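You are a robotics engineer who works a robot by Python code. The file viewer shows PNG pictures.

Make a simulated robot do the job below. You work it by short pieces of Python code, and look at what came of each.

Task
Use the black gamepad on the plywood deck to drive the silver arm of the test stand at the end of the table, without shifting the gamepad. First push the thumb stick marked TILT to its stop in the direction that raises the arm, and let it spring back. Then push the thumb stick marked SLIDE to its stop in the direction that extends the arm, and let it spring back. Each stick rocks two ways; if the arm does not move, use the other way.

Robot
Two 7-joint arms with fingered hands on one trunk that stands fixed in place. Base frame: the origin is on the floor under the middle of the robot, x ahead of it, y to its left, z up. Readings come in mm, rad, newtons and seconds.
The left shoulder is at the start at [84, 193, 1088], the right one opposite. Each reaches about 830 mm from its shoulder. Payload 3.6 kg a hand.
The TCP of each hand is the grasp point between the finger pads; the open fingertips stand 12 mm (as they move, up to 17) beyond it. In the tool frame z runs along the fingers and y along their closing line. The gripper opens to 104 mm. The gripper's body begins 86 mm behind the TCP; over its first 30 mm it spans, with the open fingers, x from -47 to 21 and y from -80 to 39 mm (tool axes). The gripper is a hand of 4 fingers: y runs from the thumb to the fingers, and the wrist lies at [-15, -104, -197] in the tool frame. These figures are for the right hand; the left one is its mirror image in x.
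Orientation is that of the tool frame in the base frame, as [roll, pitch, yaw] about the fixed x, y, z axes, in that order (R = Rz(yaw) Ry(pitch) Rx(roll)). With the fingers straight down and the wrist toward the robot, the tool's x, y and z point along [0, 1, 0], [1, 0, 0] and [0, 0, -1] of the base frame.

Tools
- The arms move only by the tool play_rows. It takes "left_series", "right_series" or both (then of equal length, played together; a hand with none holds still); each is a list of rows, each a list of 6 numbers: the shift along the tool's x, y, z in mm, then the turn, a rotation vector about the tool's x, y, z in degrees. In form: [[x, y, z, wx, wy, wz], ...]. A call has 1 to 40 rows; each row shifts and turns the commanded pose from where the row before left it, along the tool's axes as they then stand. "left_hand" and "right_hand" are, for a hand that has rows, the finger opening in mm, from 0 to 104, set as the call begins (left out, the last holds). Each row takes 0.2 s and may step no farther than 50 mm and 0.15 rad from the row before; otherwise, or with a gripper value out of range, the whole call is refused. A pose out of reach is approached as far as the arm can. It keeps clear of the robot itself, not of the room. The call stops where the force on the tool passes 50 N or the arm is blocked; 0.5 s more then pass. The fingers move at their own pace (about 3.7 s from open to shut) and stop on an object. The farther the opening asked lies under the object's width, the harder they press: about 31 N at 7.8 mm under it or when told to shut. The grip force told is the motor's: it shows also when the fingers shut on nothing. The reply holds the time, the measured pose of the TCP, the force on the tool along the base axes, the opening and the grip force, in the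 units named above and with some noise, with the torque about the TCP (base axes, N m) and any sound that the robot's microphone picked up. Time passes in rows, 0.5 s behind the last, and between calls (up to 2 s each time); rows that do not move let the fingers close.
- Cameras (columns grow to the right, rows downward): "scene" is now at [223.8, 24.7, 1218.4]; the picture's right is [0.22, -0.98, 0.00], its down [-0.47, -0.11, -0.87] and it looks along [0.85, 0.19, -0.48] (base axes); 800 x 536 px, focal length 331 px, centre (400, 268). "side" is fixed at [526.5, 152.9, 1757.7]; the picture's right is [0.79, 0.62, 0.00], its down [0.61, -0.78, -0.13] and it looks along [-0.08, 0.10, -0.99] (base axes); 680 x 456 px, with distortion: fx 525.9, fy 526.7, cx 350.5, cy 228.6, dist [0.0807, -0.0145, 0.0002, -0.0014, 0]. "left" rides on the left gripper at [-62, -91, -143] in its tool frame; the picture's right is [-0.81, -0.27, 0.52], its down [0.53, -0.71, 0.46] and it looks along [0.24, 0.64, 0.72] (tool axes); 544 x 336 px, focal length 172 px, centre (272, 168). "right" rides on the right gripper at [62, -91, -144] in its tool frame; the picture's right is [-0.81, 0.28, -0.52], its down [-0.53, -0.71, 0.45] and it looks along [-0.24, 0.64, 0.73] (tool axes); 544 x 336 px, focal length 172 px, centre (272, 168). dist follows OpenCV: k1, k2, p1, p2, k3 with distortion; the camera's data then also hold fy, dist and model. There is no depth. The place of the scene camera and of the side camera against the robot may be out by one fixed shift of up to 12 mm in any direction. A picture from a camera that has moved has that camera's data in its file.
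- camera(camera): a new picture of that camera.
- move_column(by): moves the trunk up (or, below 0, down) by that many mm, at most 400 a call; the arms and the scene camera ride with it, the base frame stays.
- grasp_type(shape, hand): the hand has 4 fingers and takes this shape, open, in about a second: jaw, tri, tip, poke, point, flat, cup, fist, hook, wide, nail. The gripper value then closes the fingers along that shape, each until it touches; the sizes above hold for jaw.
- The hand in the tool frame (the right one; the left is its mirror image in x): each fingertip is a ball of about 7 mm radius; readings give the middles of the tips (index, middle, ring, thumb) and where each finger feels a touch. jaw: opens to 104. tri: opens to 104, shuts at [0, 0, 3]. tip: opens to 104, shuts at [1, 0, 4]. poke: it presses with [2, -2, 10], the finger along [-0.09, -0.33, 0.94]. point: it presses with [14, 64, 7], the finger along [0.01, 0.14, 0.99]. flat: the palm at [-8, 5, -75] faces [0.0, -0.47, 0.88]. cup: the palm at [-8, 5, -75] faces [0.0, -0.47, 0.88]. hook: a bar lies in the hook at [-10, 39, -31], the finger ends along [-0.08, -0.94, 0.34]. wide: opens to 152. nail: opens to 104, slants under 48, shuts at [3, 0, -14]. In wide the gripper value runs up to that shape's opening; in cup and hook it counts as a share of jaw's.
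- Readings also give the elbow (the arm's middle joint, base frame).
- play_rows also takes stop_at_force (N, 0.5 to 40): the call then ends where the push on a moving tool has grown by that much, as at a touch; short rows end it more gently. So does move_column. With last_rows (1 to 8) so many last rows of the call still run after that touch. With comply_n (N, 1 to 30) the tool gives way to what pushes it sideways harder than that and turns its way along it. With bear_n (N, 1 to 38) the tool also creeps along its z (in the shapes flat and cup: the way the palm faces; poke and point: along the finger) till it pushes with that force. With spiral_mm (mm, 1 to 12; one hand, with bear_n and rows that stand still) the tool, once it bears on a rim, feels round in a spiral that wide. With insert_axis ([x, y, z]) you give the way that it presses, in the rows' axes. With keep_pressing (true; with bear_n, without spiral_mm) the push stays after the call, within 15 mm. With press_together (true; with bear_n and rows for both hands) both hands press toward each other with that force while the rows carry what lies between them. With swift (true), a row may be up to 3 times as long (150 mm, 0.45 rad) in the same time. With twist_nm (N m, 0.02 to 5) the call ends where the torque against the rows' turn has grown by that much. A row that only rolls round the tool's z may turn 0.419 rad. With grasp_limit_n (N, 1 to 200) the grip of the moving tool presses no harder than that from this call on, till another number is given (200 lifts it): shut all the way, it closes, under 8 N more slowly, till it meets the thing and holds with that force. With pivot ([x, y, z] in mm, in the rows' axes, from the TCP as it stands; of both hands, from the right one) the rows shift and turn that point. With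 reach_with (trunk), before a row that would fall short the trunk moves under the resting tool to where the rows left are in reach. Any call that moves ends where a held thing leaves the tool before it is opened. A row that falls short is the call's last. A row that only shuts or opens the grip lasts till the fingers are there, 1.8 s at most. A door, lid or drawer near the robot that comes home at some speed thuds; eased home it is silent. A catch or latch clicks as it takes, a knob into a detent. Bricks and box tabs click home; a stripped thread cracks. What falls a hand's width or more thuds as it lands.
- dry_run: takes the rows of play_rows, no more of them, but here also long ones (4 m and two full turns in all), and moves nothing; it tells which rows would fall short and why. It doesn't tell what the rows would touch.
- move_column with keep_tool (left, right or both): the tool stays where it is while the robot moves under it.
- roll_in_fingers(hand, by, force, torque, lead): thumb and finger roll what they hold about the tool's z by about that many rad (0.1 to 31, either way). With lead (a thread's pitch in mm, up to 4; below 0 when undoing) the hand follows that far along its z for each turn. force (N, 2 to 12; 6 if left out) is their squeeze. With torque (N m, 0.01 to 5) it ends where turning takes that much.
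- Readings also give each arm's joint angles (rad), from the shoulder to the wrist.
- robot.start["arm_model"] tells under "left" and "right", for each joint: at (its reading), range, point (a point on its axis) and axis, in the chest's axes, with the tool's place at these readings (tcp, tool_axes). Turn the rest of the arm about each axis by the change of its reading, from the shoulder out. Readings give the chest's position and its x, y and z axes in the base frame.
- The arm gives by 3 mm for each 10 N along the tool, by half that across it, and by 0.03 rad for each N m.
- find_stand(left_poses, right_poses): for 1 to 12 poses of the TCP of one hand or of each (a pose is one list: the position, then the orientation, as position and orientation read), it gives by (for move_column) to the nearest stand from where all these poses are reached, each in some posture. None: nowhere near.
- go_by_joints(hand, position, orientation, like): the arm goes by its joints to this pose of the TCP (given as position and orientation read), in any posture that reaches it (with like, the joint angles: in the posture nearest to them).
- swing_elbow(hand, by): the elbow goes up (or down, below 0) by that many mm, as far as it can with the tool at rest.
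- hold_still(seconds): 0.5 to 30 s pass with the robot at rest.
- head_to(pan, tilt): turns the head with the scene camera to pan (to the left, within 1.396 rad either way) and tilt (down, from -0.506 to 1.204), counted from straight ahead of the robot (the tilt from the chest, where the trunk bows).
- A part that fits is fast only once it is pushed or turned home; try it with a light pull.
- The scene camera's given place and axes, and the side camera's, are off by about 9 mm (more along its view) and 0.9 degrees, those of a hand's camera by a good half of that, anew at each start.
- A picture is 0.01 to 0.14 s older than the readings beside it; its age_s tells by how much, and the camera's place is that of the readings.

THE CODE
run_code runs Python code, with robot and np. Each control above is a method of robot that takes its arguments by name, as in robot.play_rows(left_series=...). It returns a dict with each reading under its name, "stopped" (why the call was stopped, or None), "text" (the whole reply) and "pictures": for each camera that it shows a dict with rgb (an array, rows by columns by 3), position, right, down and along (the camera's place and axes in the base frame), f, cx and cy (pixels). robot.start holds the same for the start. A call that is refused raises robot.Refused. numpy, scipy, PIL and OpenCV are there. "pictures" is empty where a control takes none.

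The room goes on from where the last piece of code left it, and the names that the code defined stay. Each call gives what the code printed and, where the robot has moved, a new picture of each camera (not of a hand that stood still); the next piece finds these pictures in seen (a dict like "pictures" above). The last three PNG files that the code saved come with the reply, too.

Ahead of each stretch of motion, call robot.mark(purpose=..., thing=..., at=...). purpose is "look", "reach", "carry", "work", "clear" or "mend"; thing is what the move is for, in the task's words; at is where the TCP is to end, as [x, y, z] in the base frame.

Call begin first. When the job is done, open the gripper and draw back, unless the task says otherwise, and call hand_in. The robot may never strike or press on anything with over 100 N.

Request:
begin()

```text
The code runs in /workdir/runs/start0.
time_s: 0.0
left_position: [368.7, 376.0, 1187.3]
left_orientation: [-3.141, 0.001, 1.57]
left_force: [0.9, -0.4, 0.6]
left_moment: [-0.02, -0.01, 0.04]
left_gripper_width: 103.9
left_grasp_force: 0.1
left_shape: jaw
left_fingertips: [[-5.0, 58.0, 2.8], [10.4, 59.3, 4.3], [27.6, 59.5, 0.0], [0.0, -58.9, 1.4]]
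left_joint angles: [0.7, 1.777, 0.815, 1.89, 1.831, -1.773, 0.476]
left_elbow: [93.7, 496.0, 1174.0]
right_position: [496.0, -27.5, 1158.9]
right_orientation: [3.139, -0.001, 1.572]
right_force: [0.2, 0.4, 0.5]
right_moment: [0.02, -0.01, -0.01]
right_gripper_width: 103.7
right_grasp_force: 0.0
right_shape: jaw
right_fingertips: [[5.9, 57.7, 2.4], [-11.4, 58.7, 4.3], [-28.1, 59.1, -0.1], [0.0, -59.5, 1.9]]
right_joint angles: [2.583, 0.417, -1.201, 1.721, -1.731, 1.874, -1.899]
right_elbow: [347.8, -294.3, 1220.3]
trunk travel left (down, up): [-318.0, 218.0]
chest position: [67.1, -0.4, 1099.2]
chest axes: [[0.8356, 0.0003, -0.5493], [-0.0004, 1.0, 0.0], [0.5493, 0.0002, 0.8356]]
head pan, tilt: [0.222, 0.506]
at 0 s; pictures: scene, right, left, side
```

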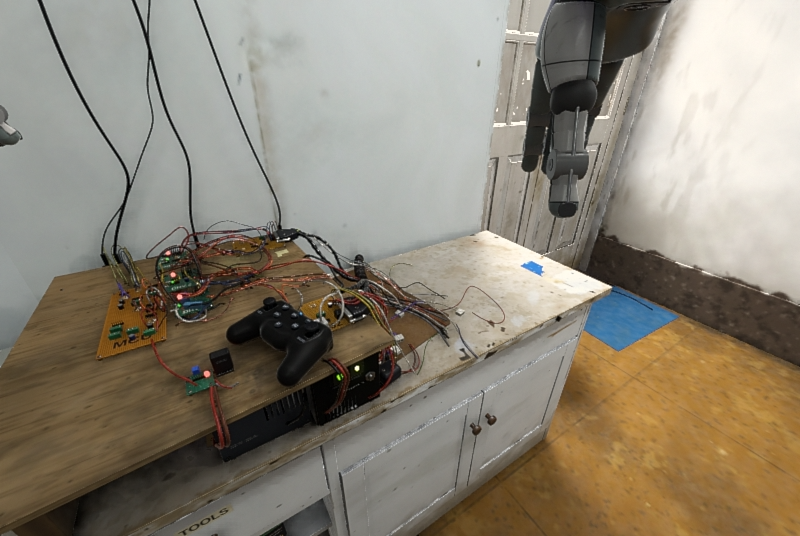

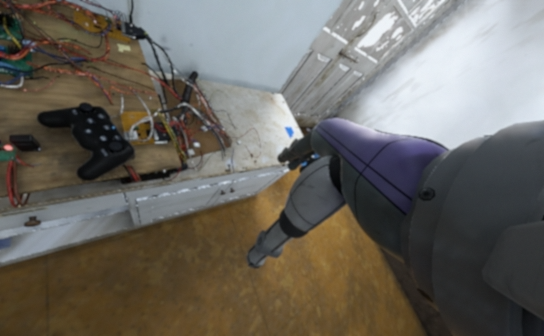

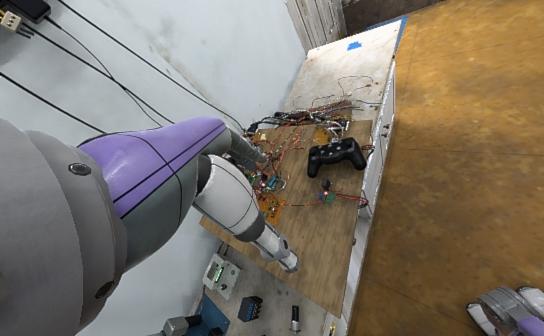

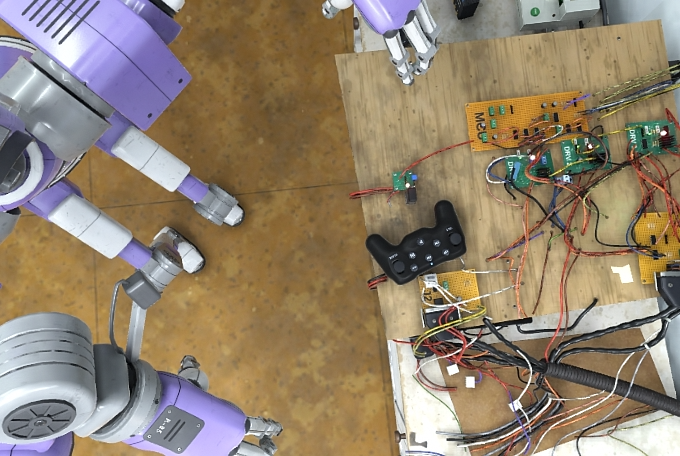

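```python
from PIL import Image
import cv2
print(robot.start.keys())
P=robot.start['pictures']
for k,v in P.items():
    print(k,{a:b for a,b in v.items() if a!='rgb'})
def crop(p,box,s,name):
    im=Image.fromarray(np.asarray(p['rgb']).astype(np.uint8)).crop(box)
    im=im.resize((im.width*s,im.height*s),Image.BICUBIC); im.save(name)
crop(P['side'],(355,185,485,305),8,'a.png')
crop(P['scene'],(210,280,350,400),8,'b.png')
crop(P['left'],(140,220,340,336),5,'c.png')
print(robot.start['arm_model'])
```

```text
dict_keys(['stopped', 'text', 'time_s', 'left_position', 'left_orientation', 'left_force', 'left_moment', 'left_gripper_width', 'left_grasp_force', 'left_shape', 'left_fingertips', 'left_joint angles', 'left_elbow', 'right_position', 'right_orientation', 'right_force', 'right_moment', 'right_gripper_width', 'right_grasp_force', 'right_shape', 'right_fingertips', 'right_joint angles', 'right_elbow', 'trunk travel left (down, up)', 'chest position', 'chest axes', 'head pan, tilt', 'pictures', 'arm_model'])
scene {'position': array([ 223.8,   24.7, 1218.4]), 'right': array([ 0.2195, -0.9756,  0.    ]), 'down': array([-0.4729, -0.1064, -0.8747]), 'along': array([ 0.8534,  0.192 , -0.4847]), 'f': 330.8, 'cx': 400.0, 'cy': 268.0, 'age_s': 0.021}
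right {'position': array([ 405.3,   35.2, 1302.2]), 'right': array([ 0.2747, -0.8102,  0.5177]), 'down': array([-0.7124, -0.5331, -0.4563]), 'along': array([ 0.6458, -0.2434, -0.7237]), 'f': 172.5, 'cx': 272.0, 'cy': 168.0, 'age_s': 0.035}
left {'position': array([ 276.8,  312. , 1329. ]), 'right': array([-0.2758, -0.8098, -0.5178]), 'down': array([-0.7135,  0.5335, -0.4542]), 'along': array([ 0.6441,  0.2442, -0.7249]), 'f': 172.5, 'cx': 272.0, 'cy': 168.0, 'age_s': 0.02}
side {'position': array([ 526.5,  152.9, 1757.7]), 'right': array([0.7866, 0.6175, 0.    ]), 'down': array([ 0.6126, -0.7804, -0.1256]), 'along': array([-0.0776,  0.0988, -0.9921]), 'f': 525.9, 'cx': 350.5, 'cy': 228.6, 'fy': 526.7, 'dist': array([ 0.0807, -0.0145,  0.0002, -0.0014,  0.    ]), 'model': 'radial', 'age_s': 0.024}
{'left': {'at': [0.69935, 1.77605, 0.81437, 1.89089, 1.83068, -1.77238, 0.47595], 'range': [[-1.15192, 2.96706], [-0.40143, 2.56563], [-2.56563, 2.56563], [0.03491, 2.51327], [-2.86234, 2.86234], [-2.00713, 2.00713], [-3.00197, 3.00197]], 'point': [[20.0, 124.6, 0.0], [20.0, 192.6, 0.0], [7.7, 284.2, 14.6], [-19.0, 493.7, 77.4], [-12.4, 478.1, 172.6], [8.1, 390.2, 346.4], [59.9, 390.3, 327.9]], 'axis': [[0.0, -1.0, 0.0], [0.7652, 0.0, 0.6438], [0.1312, -0.979, -0.156], [0.9891, 0.1399, -0.0459], [-0.1047, 0.4487, -0.8875], [-0.154, -0.889, -0.4313], [-0.9416, -0.0002, 0.3366]], 'slides': [False, False, False, False, False, False, False], 'tcp': [203.8, 375.3, 239.0], 'tool_axes': [[-0.0002, 1.0, -0.0002], [0.8355, 0.0003, 0.5494], [0.5494, 0.0, -0.8355]]}, 'right': {'at': [2.58344, 0.41731, -1.20044, 1.72107, -1.73154, 1.87448, -1.89909], 'range': [[-1.15192, 2.96706], [-0.40143, 2.56563], [-2.56563, 2.56563], [0.03491, 2.51327], [-2.86234, 2.86234], [-2.00713, 2.00713], [-3.00197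, 3.00197]], 'point': [[20.0, -124.6, 0.0], [20.0, -192.6, 0.0], [65.3, -230.5, 72.6], [167.9, -294.2, 256.9], [165.0, -218.9, 317.4], [130.1, -42.0, 393.9], [181.9, -42.0, 375.4]], 'axis': [[0.0, -1.0, 0.0], [0.8482, 0.0, -0.5296], [0.4842, -0.4052, 0.7755], [-0.8684, -0.3309, 0.3693], [-0.1783, 0.9033, 0.3902], [-0.3178, 0.3225, -0.8916], [0.9419, -0.0001, -0.3358]], 'slides': [False, False, False, False, False, False, False], 'tcp': [325.8, -27.0, 286.6], 'tool_axes': [[0.0001, 1.0, -0.0001], [0.835, -0.0001, 0.5502], [0.5502, -0.0001, -0.835]]}}
at 0 s; pictures: a.png, b.png, c.png
```

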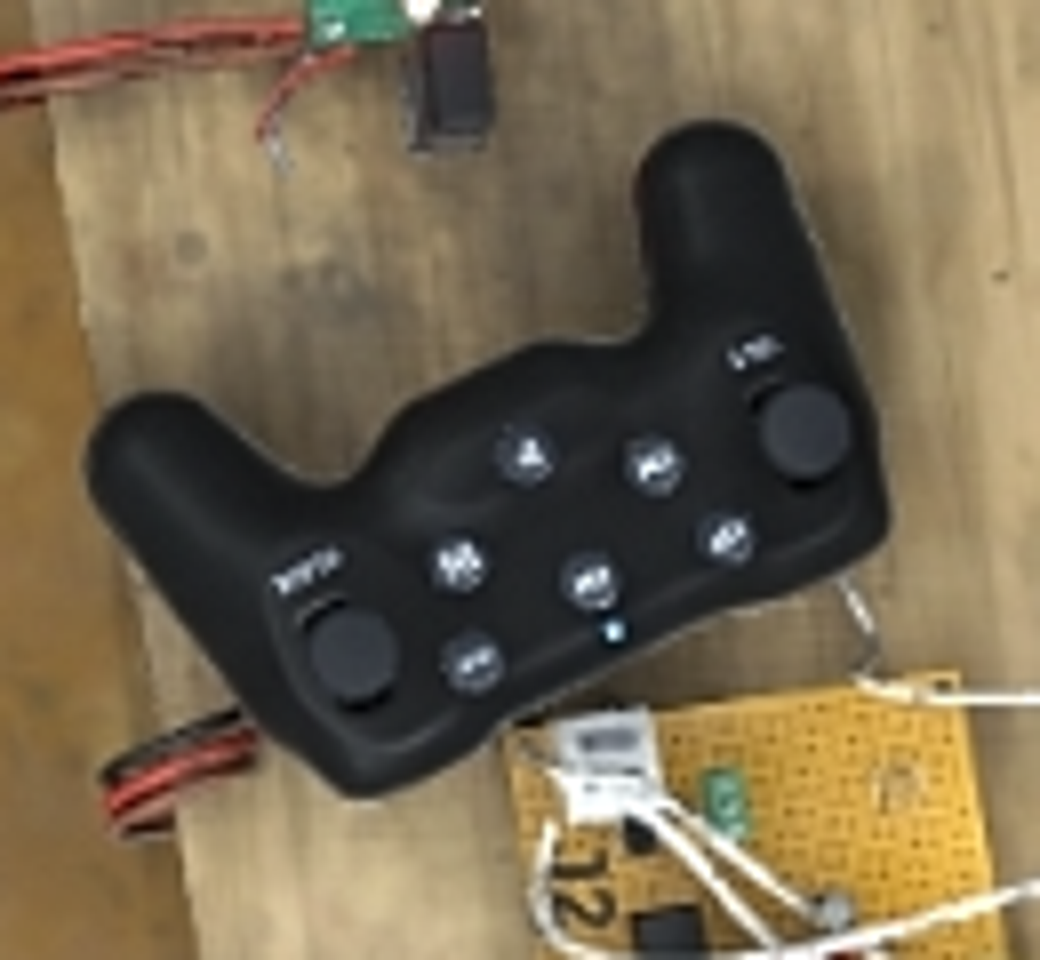

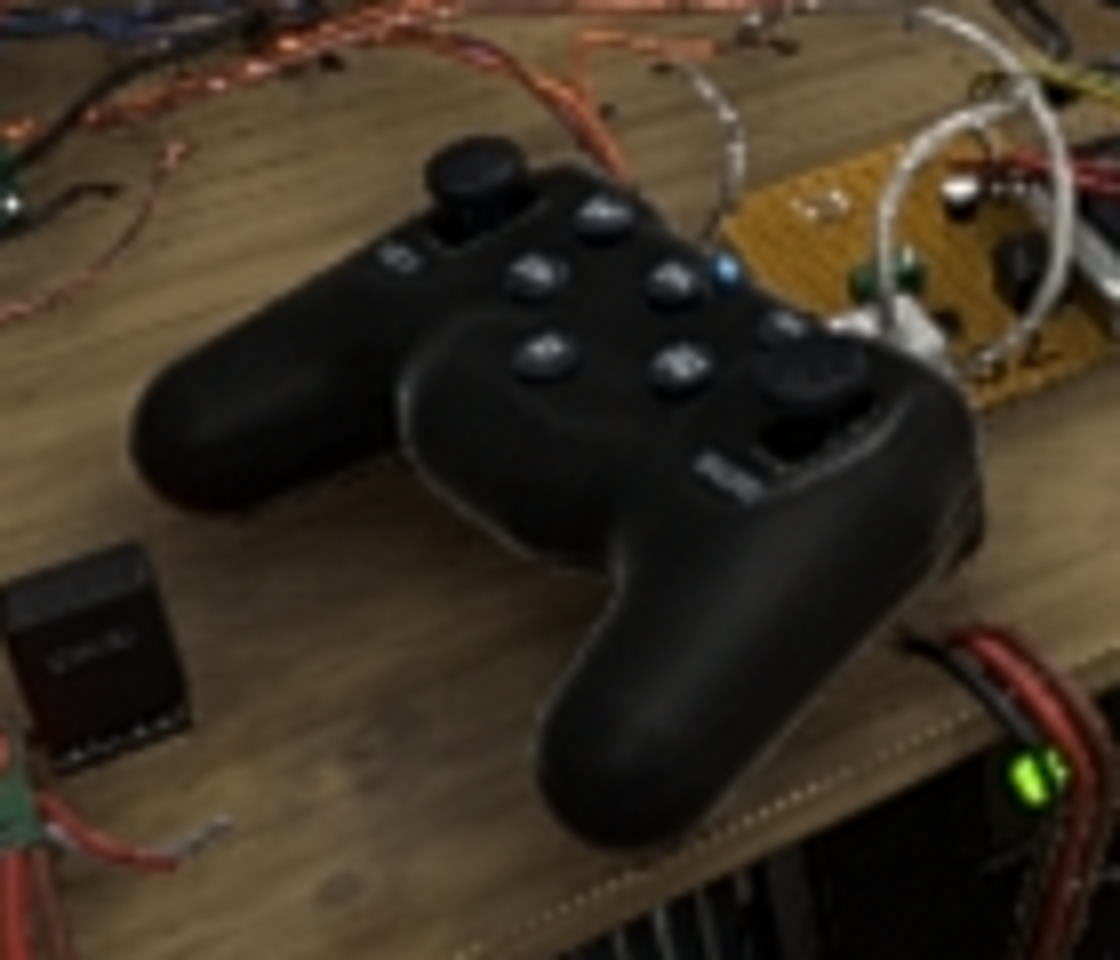

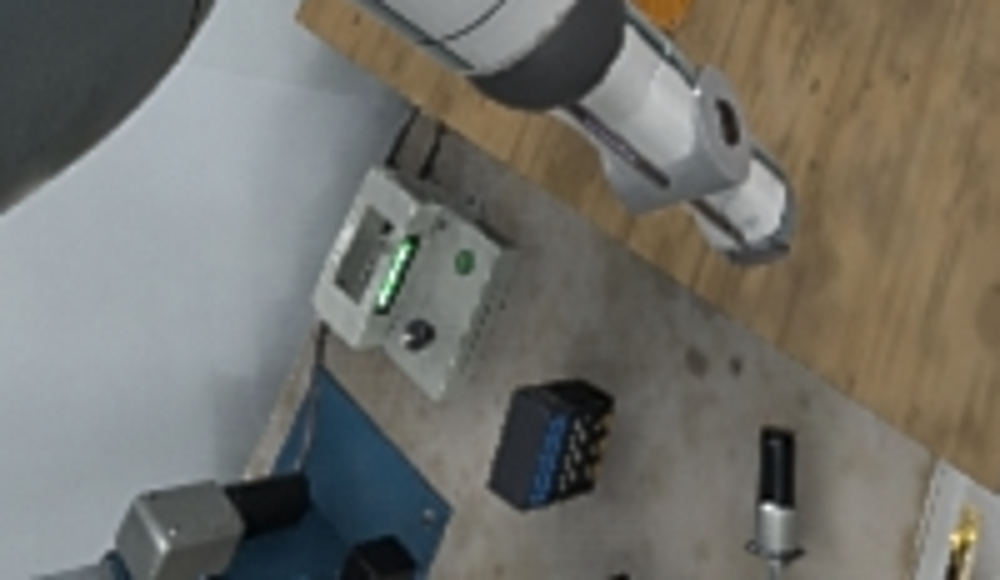

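```python
from scipy.spatial.transform import Rotation as Rot
def shot(cam,n=6):
    ims=[]
    for i in range(n):
        r=robot.camera(camera=cam); p=r['pictures'][cam]; ims.append(np.asarray(p['rgb']).astype(float))
    p=dict(p); p['rgb']=np.mean(ims,0); return p
def ray(p,uv):
    K=np.array([[p['f'],0,p['cx']],[0,p.get('fy',p['f']),p['cy']],[0,0,1]])
    d=np.array(p['dist']) if 'dist' in p else np.zeros(5)
    x,y=cv2.undistortPoints(np.array([[uv]],float),K,d)[0,0]
    v=x*np.array(p['right'])+y*np.array(p['down'])+np.array(p['along'])
    return np.array(p['position'],float),v/np.linalg.norm(v)
def proj(p,X):
    K=np.array([[p['f'],0,p['cx']],[0,p.get('fy',p['f']),p['cy']],[0,0,1]])
    d=np.array(p['dist']) if 'dist' in p else np.zeros(5)
    R=np.array([p['right'],p['down'],p['along']])
    Xc=(np.atleast_2d(X)-p['position'])@R.T
    return cv2.projectPoints(Xc.astype(float),np.zeros(3),np.zeros(3),K,d)[0][:,0]
def tri(rs):
    A=np.zeros((3,3));b=np.zeros(3)
    for o,d in rs:
        M=np.eye(3)-np.outer(d,d);A+=M;b+=M@o
    X=np.linalg.solve(A,b)
    return X,[float(np.linalg.norm(np.cross(X-o,d))) for o,d in rs]
def crop(p,box,s,name,gamma=1.0,rot=0):
    a=np.clip(np.asarray(p['rgb']).astype(float)/255,0,1)**gamma*255
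    a=a[box[1]:box[3],box[0]:box[2]].astype(np.float32)
    a=cv2.resize(a,None,fx=s,fy=s,interpolation=cv2.INTER_CUBIC)
    im=Image.fromarray(np.clip(a,0,255).astype(np.uint8))
    if rot: im=im.rotate(rot,Image.BICUBIC)
    im.save(name)
S0={c:shot(c) for c in ['side','scene','left','right']}
crop(S0['side'],(355,185,485,305),8,'a.png',0.6)
crop(S0['scene'],(210,280,350,400),8,'b.png',0.6)
crop(S0['left'],(295,125,380,190),12,'c.png',0.6)
```

```text
at 0 s; pictures: a.png, b.png, c.png
```

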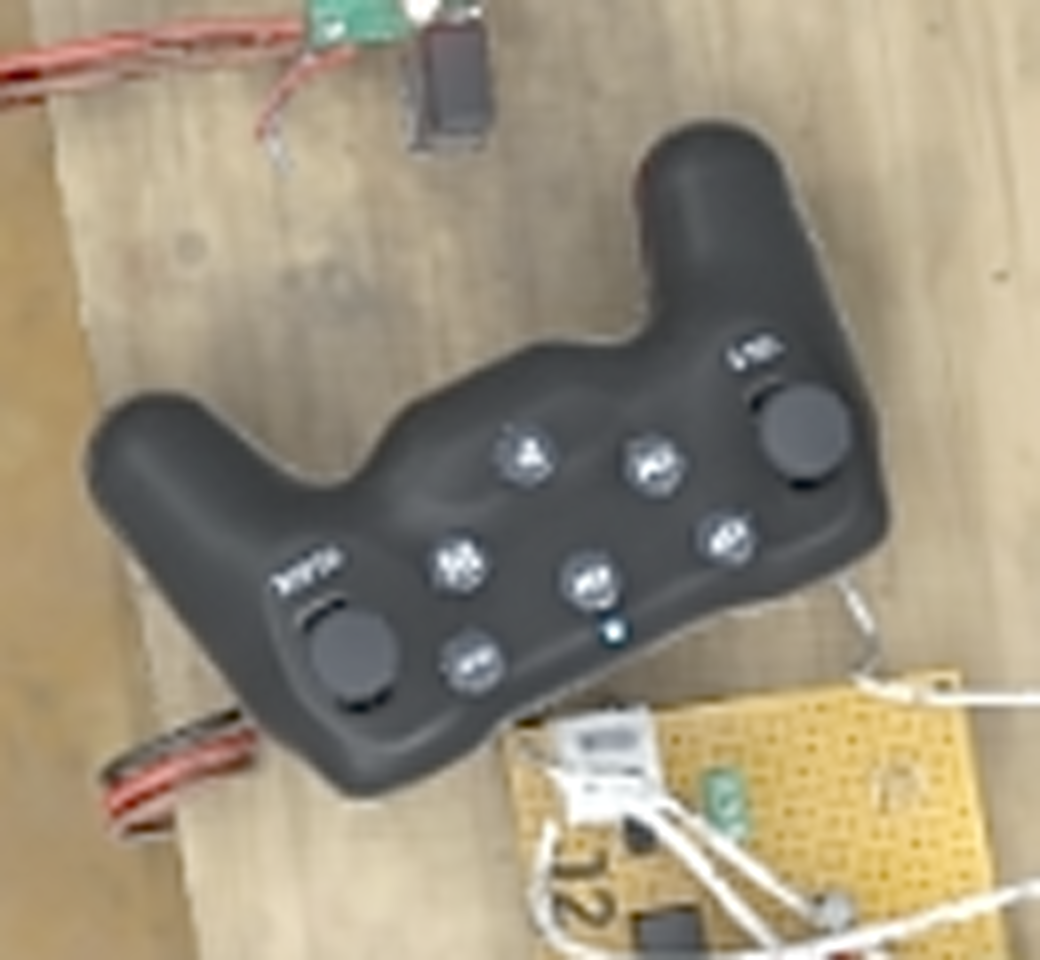

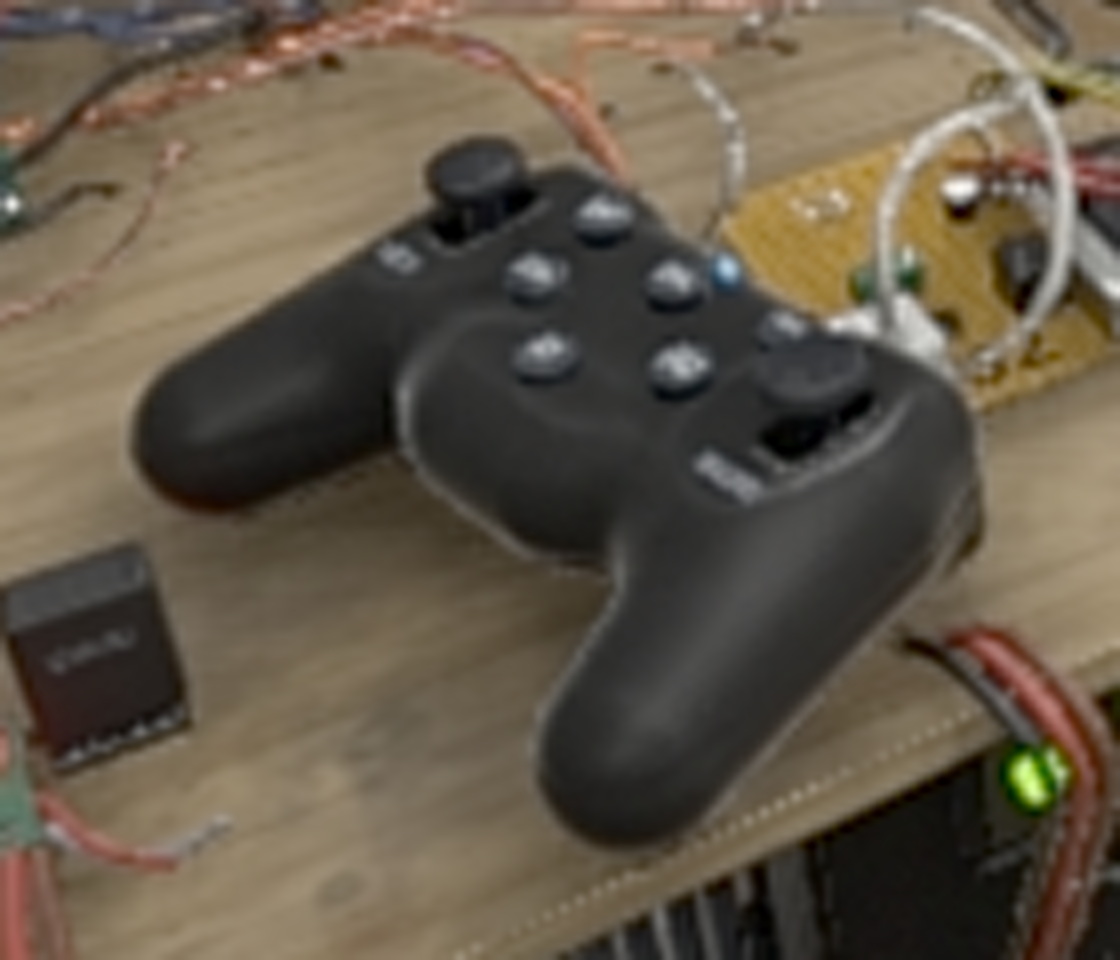

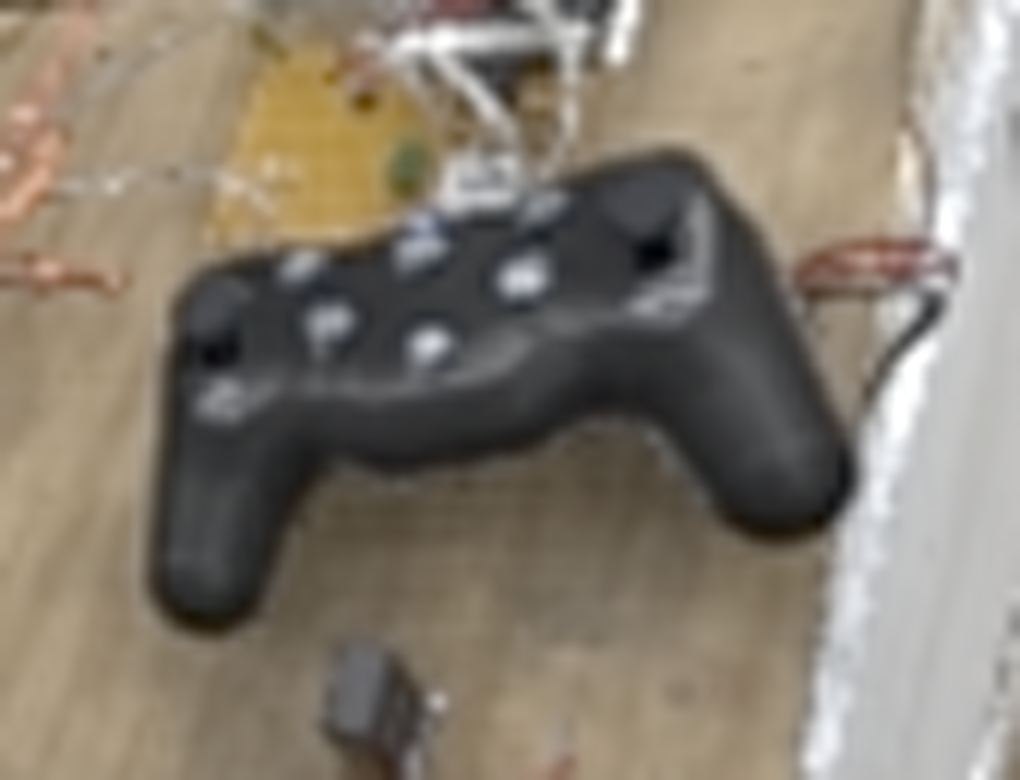

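```python
def c2p(box,s,xy): return (box[0]+(xy[0]+0.5)/s-0.5, box[1]+(xy[1]+0.5)/s-0.5)
bs={'side':((355,185),8),'scene':((210,280),8),'left':((295,125),12)}
obs={
'tilt':{'side':(806,432),'scene':(477,168),'left':(213,303)},
'slide':{'side':(353,656),'scene':(812,367),'left':(647,200)},
'b1':{'side':(526,456),'scene':(546,352),'left':(428,346)},
'b2':{'side':(654,464),'scene':(535,272),'left':(328,322)},
'b3':{'side':(726,538),'scene':(604,213),'left':(301,267)},
'b4':{'side':(590,581),'scene':(676,280),'left':(420,248)},
'b5':{'side':(459,563),'scene':(681,364),'left':(522,277)},
'b6':{'side':(472,663),'scene':(788,327),'left':(542,205)},
'led':{'side':(614,630),'scene':(726,269)},
'Ltilt':{'side':(755,352),'scene':(399,259),'left':(223,402)},
'Lslide':{'side':(307,571),'scene':(729,478),'left':(668,301)},
}
X={}
for k,o in obs.items():
    rs=[ray(S0[c],c2p(*bs[c],xy)) for c,xy in o.items()]
    x,e=tri(rs); X[k]=x; print(k,x.round(1),np.round(e,1), tri(rs[:2])[0].round(1))
d=X['tilt']-X['slide'];print(np.linalg.norm(d),np.degrees(np.arctan2(d[1],d[0])))
crop(S0['right'],(30,90,150,190),9,'a.png',0.6)
crop(S0['side'],(355,185,485,305),8,'b.png',0.8,rot=154)
print(proj(S0['right'],np.array(list(X.values()))))
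```

```text
tilt [601.5 318.7 926.3] [7.  5.8 8.6] [603.9 326.4 916.5]
slide [558.6 228.5 926.6] [6.7 5.6 7.6] [560.2 233.7 916.8]
b1 [562.  282.8 918.1] [6.3 5.9 8. ] [563.2 289.1 908.2]
b2 [583.1 297.5 918.2] [6.  5.8 7.9] [584.5 303.7 908.7]
b3 [603.2 294.9 917.5] [5.8 5.1 7.2] [604.8 300.6 908.9]
b4 [587.2 270.8 917.9] [6.2 5.9 7.9] [588.7 276.6 908.1]
b5 [564.4 257.5 918.1] [6.3 6.  8. ] [565.8 263.3 908. ]
b6 [578.6 243.7 917.9] [5.9 5.9 7.7] [579.9 248.8 908.2]
led [598.8 272.2 904.1] [2.4 2.4] [598.8 272.2 904.1]
Ltilt [585.2 328.7 913.3] [6.4 4.8 7.5] [587.1 335.6 904.7]
Lslide [541.4 237.1 914.6] [7.1 5.8 8. ] [542.9 243.  903.9]
99.88297280214815 64.57237456080372
[[ 78.22396025 105.51931009]
 [107.40954642 146.21435875]
 [ 79.19443668 131.0185718 ]
 [ 81.86123123 120.10684735]
 [ 93.34211497 115.74991793]
 [ 98.63925449 127.2910701 ]
 [ 94.95287744 138.14089144]
 [109.16498065 137.87900452]
 [104.57829638 127.94728208]
 [ 65.91370876 111.29830519]
 [ 95.39154188 153.0474614 ]]
at 0 s; pictures: a.png, b.png
```

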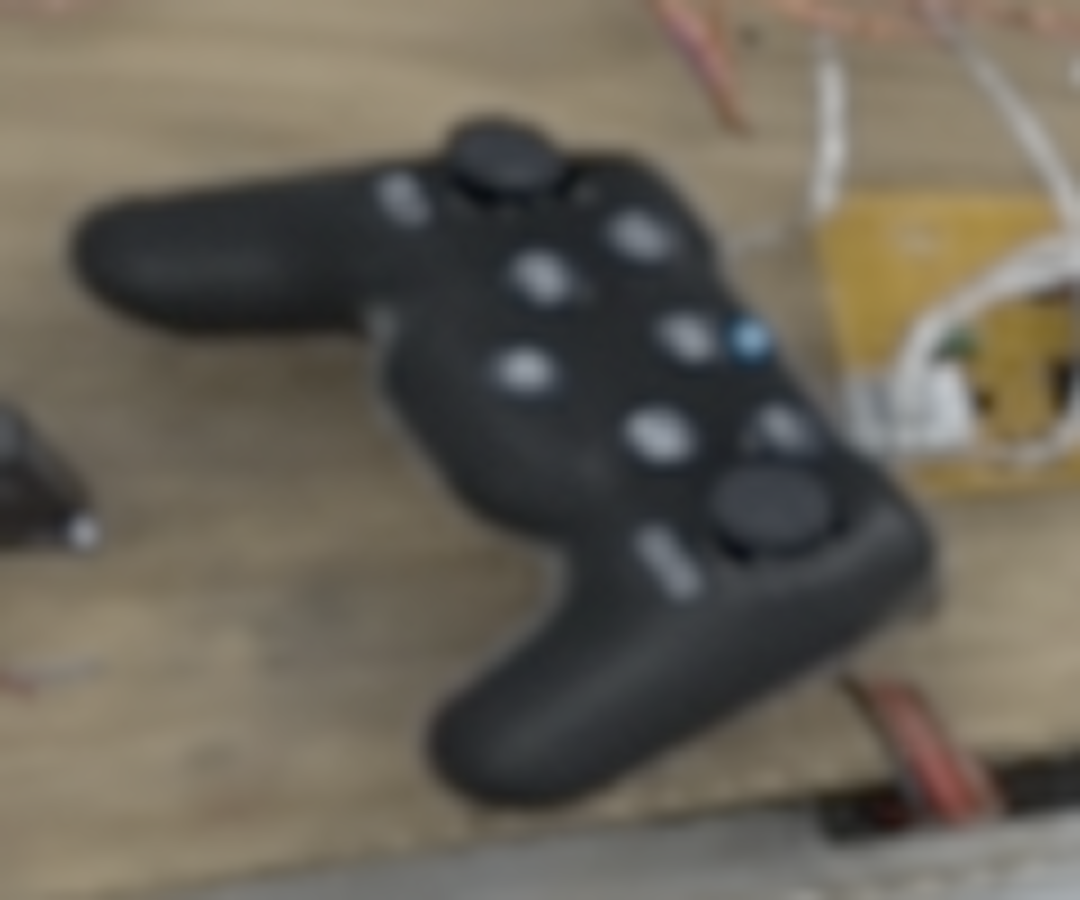

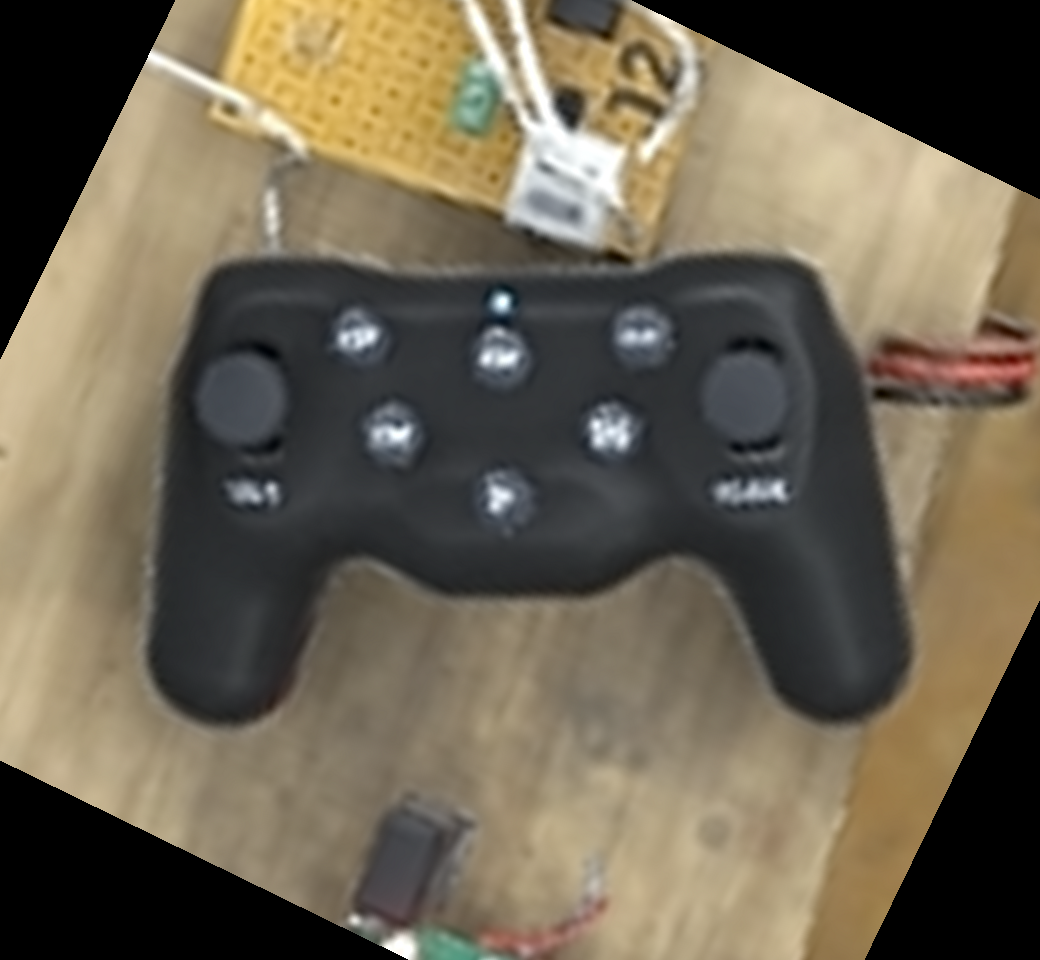

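```python
def onz(p,uv,z):
    o,d=ray(p,uv); return o+d*(z-o[2])/d[2]
for uv in [(204,293),(230,322),(176,327)]:
    print(onz(S0['left'],uv,780).round(),onz(S0['left'],uv,900).round())
robot.mark(purpose='look',thing='test stand and gamepad',at=list(robot.start['left_position']))
r=robot.head_to(pan=1.1,tilt=0.506)
print(r['text'])
```

```text
[429. 926. 780.] [396. 792. 900.]
[317. 814. 780.] [309. 704. 900.]
[ 367. 1074.  780.] [347. 907. 900.]
time_s: 1.6
left_position: [368.9, 375.9, 1187.3]
left_orientation: [-3.141, 0.001, 1.57]
left_force: [0.2, -0.2, -1.2]
left_moment: [-0.02, 0.02, -0.03]
left_gripper_width: 103.9
left_grasp_force: 0.1
left_shape: jaw
left_fingertips: [[-5.0, 58.0, 2.8], [10.4, 59.3, 4.3], [27.6, 59.5, 0.0], [0.0, -58.9, 1.4]]
left_joint angles: [0.7, 1.777, 0.815, 1.89, 1.831, -1.773, 0.476]
left_elbow: [94.9, 494.6, 1171.8]
right_position: [496.0, -27.7, 1159.0]
right_orientation: [3.139, -0.001, 1.572]
right_force: [-0.3, -0.1, -0.1]
right_moment: [0.03, 0.0, 0.0]
right_gripper_width: 103.7
right_grasp_force: 0.0
right_shape: jaw
right_fingertips: [[5.9, 57.7, 2.4], [-11.4, 58.7, 4.3], [-28.1, 59.1, -0.1], [0.0, -59.5, 1.9]]
right_joint angles: [2.583, 0.417, -1.201, 1.721, -1.731, 1.874, -1.899]
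right_elbow: [348.4, -297.3, 1221.9]
trunk travel left (down, up): [-318.0, 218.0]
chest position: [67.1, -0.4, 1099.2]
chest axes: [[0.8356, 0.0, -0.5493], [0.0, 1.0, 0.0], [0.5493, 0.0, 0.8356]]
head pan, tilt: [1.1, 0.506]
at 2 s; pictures: scene, side
```

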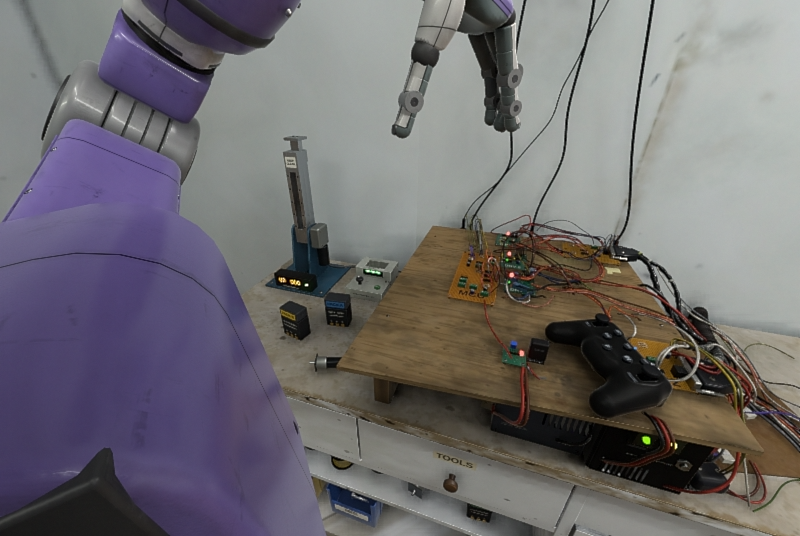

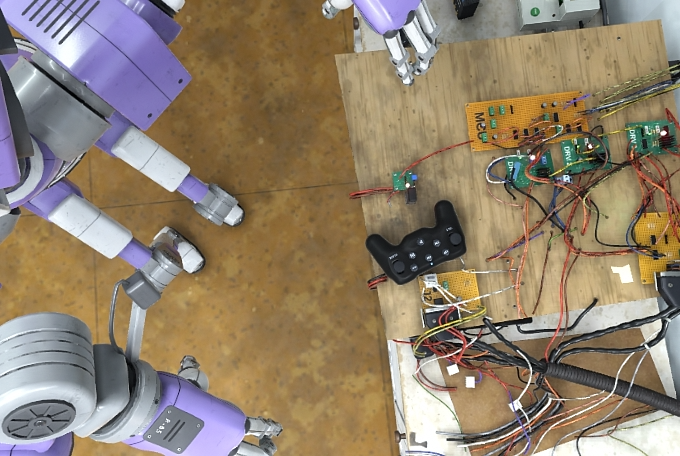

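```python
S1=shot('scene',8)
print({a:b for a,b in S1.items() if a!='rgb'})
crop(S1,(250,120,410,310),6,'a.png',0.8)
crop(S1,(535,300,685,425),8,'b.png',0.6)
crop(S1,(265,258,325,300),16,'c.png',0.9)
```

```text
{'position': array([ 165.1,  100.2, 1218.4]), 'right': array([ 0.8911, -0.4539,  0.    ]), 'down': array([-0.2201, -0.4321, -0.8745]), 'along': array([ 0.397 ,  0.7793, -0.4849]), 'f': 330.8, 'cx': 400.0, 'cy': 268.0, 'age_s': 0.051}
at 2 s; pictures: a.png, b.png, c.png
```

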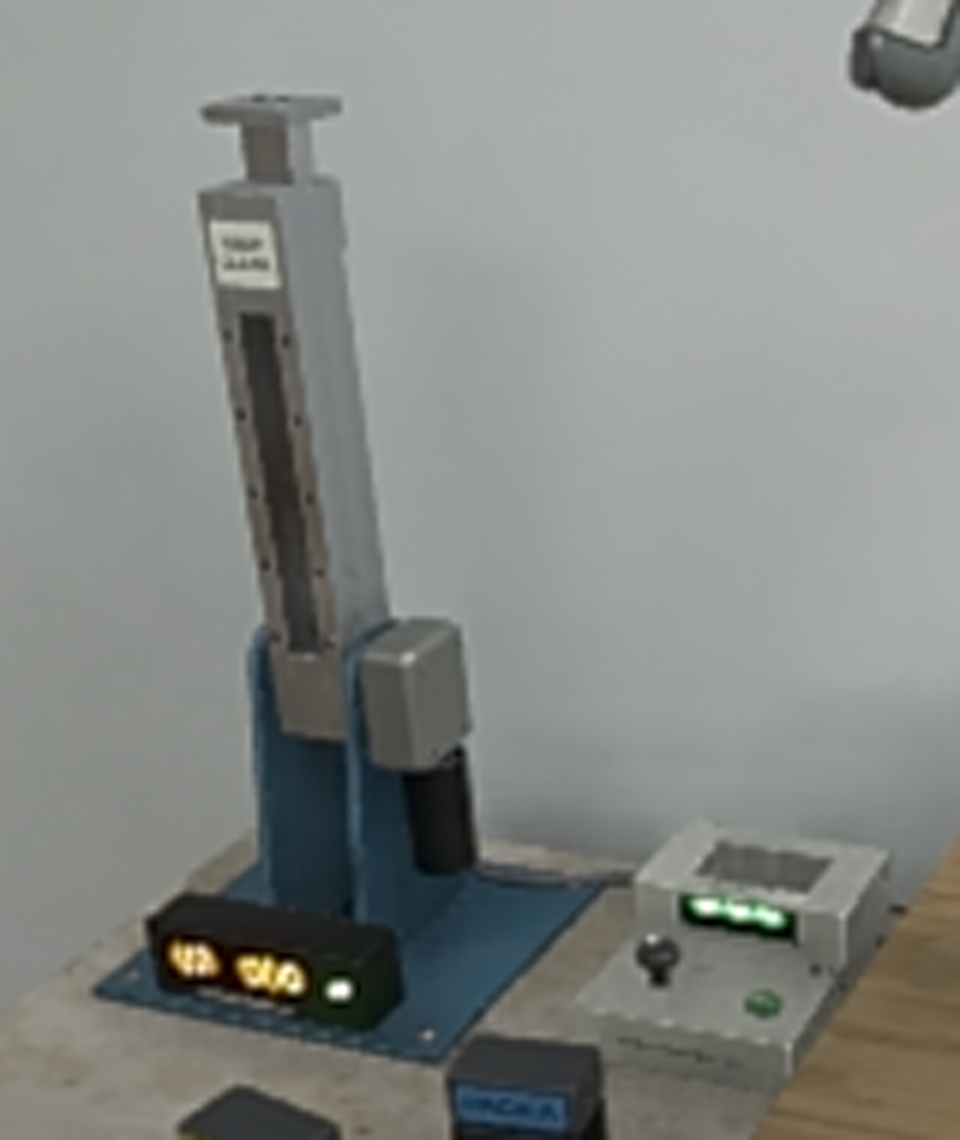

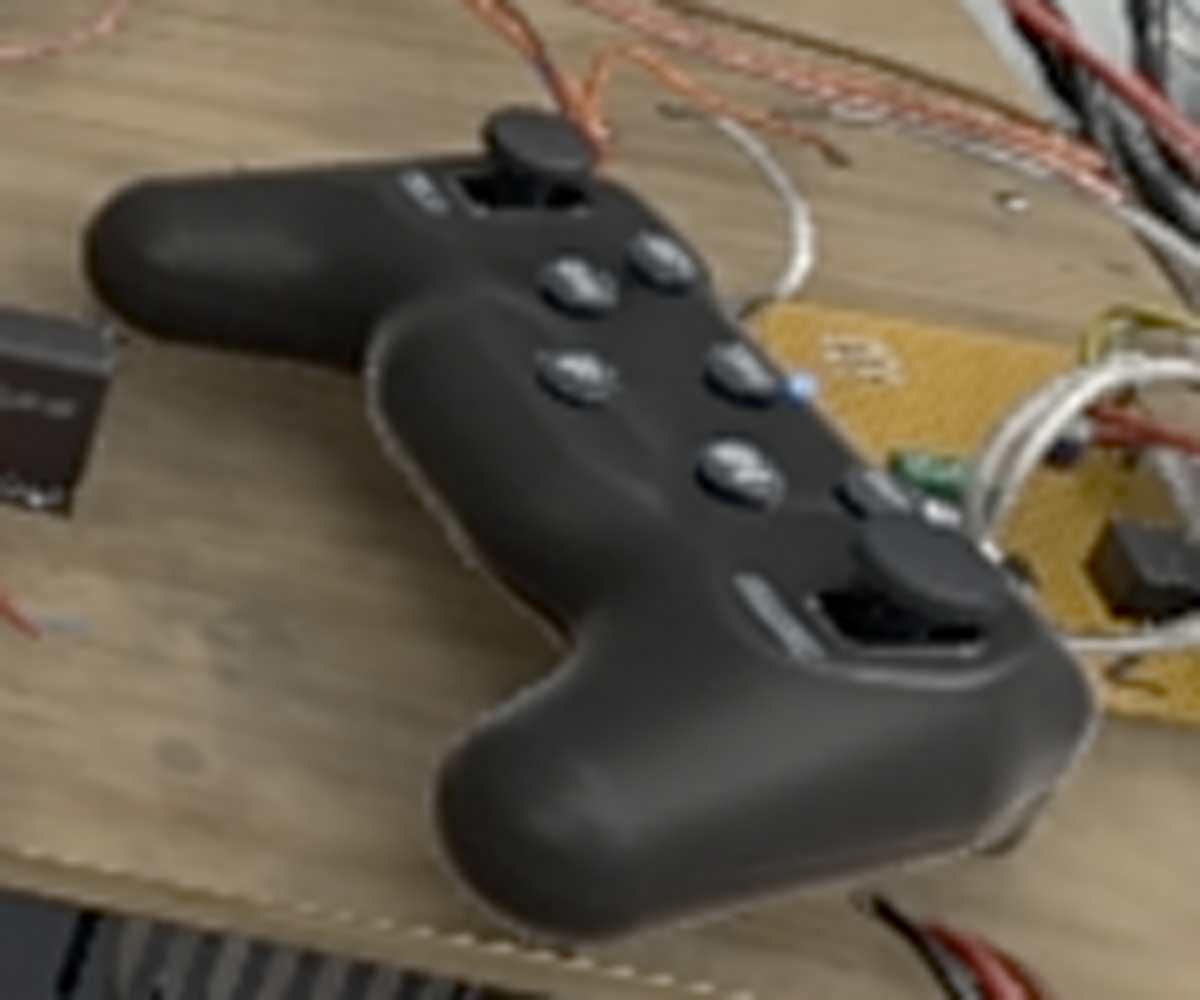

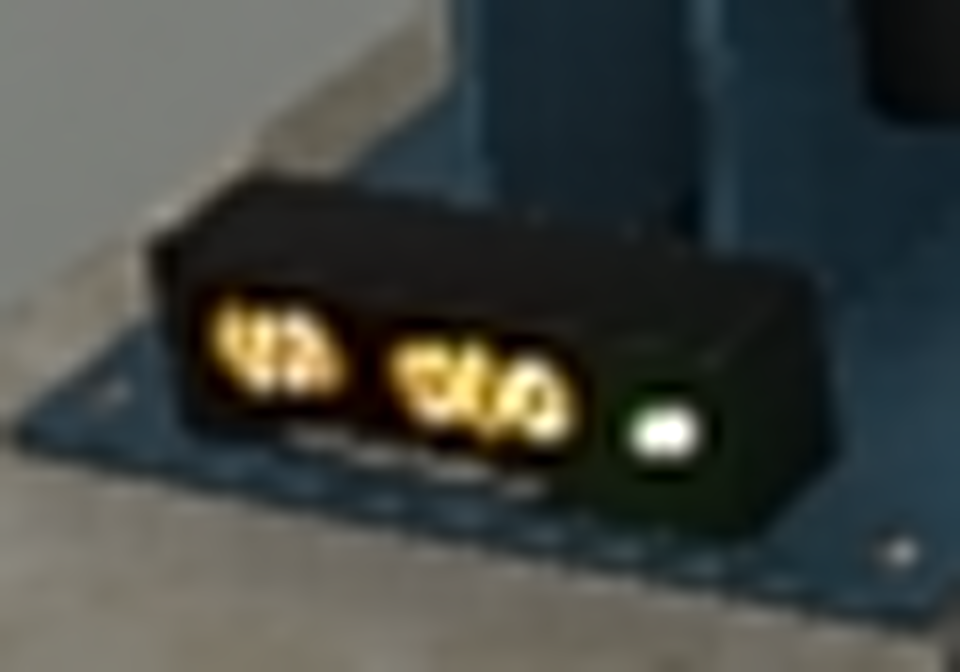

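```python
def Rof(r,h): return Rot.from_euler('xyz',r[h+'_orientation']).as_matrix()
def tips(r,h): return np.array(r[h+'_position'])+np.array(r[h+'_fingertips'])@Rof(r,h).T
def marked(p,box,s,pts,gamma=0.8,rad=None):
    a=np.clip(np.asarray(p['rgb']).astype(float)/255,0,1)**gamma*255
    a=cv2.resize(a[box[1]:box[3],box[0]:box[2]].astype(np.float32),None,fx=s,fy=s,interpolation=cv2.INTER_CUBIC)
    a=np.ascontiguousarray(np.clip(a,0,255).astype(np.uint8))
    for u,v in pts:
        cv2.drawMarker(a,(int(round((u-box[0]+.5)*s-.5)),int(round((v-box[1]+.5)*s-.5))),(255,0,0),cv2.MARKER_CROSS,12,1)
    return a
st=robot.start
Image.fromarray(marked(S1,(380,70,540,150),7,proj(S1,tips(st,'left')))).save('a.png')
A=marked(S0['side'],(310,0,450,100),7,proj(S0['side'],tips(st,'left')))
B=marked(S0['side'],(160,346,300,456),7,proj(S0['side'],tips(st,'right')))
Image.fromarray(np.vstack([A,B])).save('b.png')
Image.fromarray(marked(S0['scene'],(500,120,620,230),7,proj(S0['scene'],tips(st,'right')))).save('c.png')
```

```text
at 2 s; pictures: a.png, b.png, c.png
```

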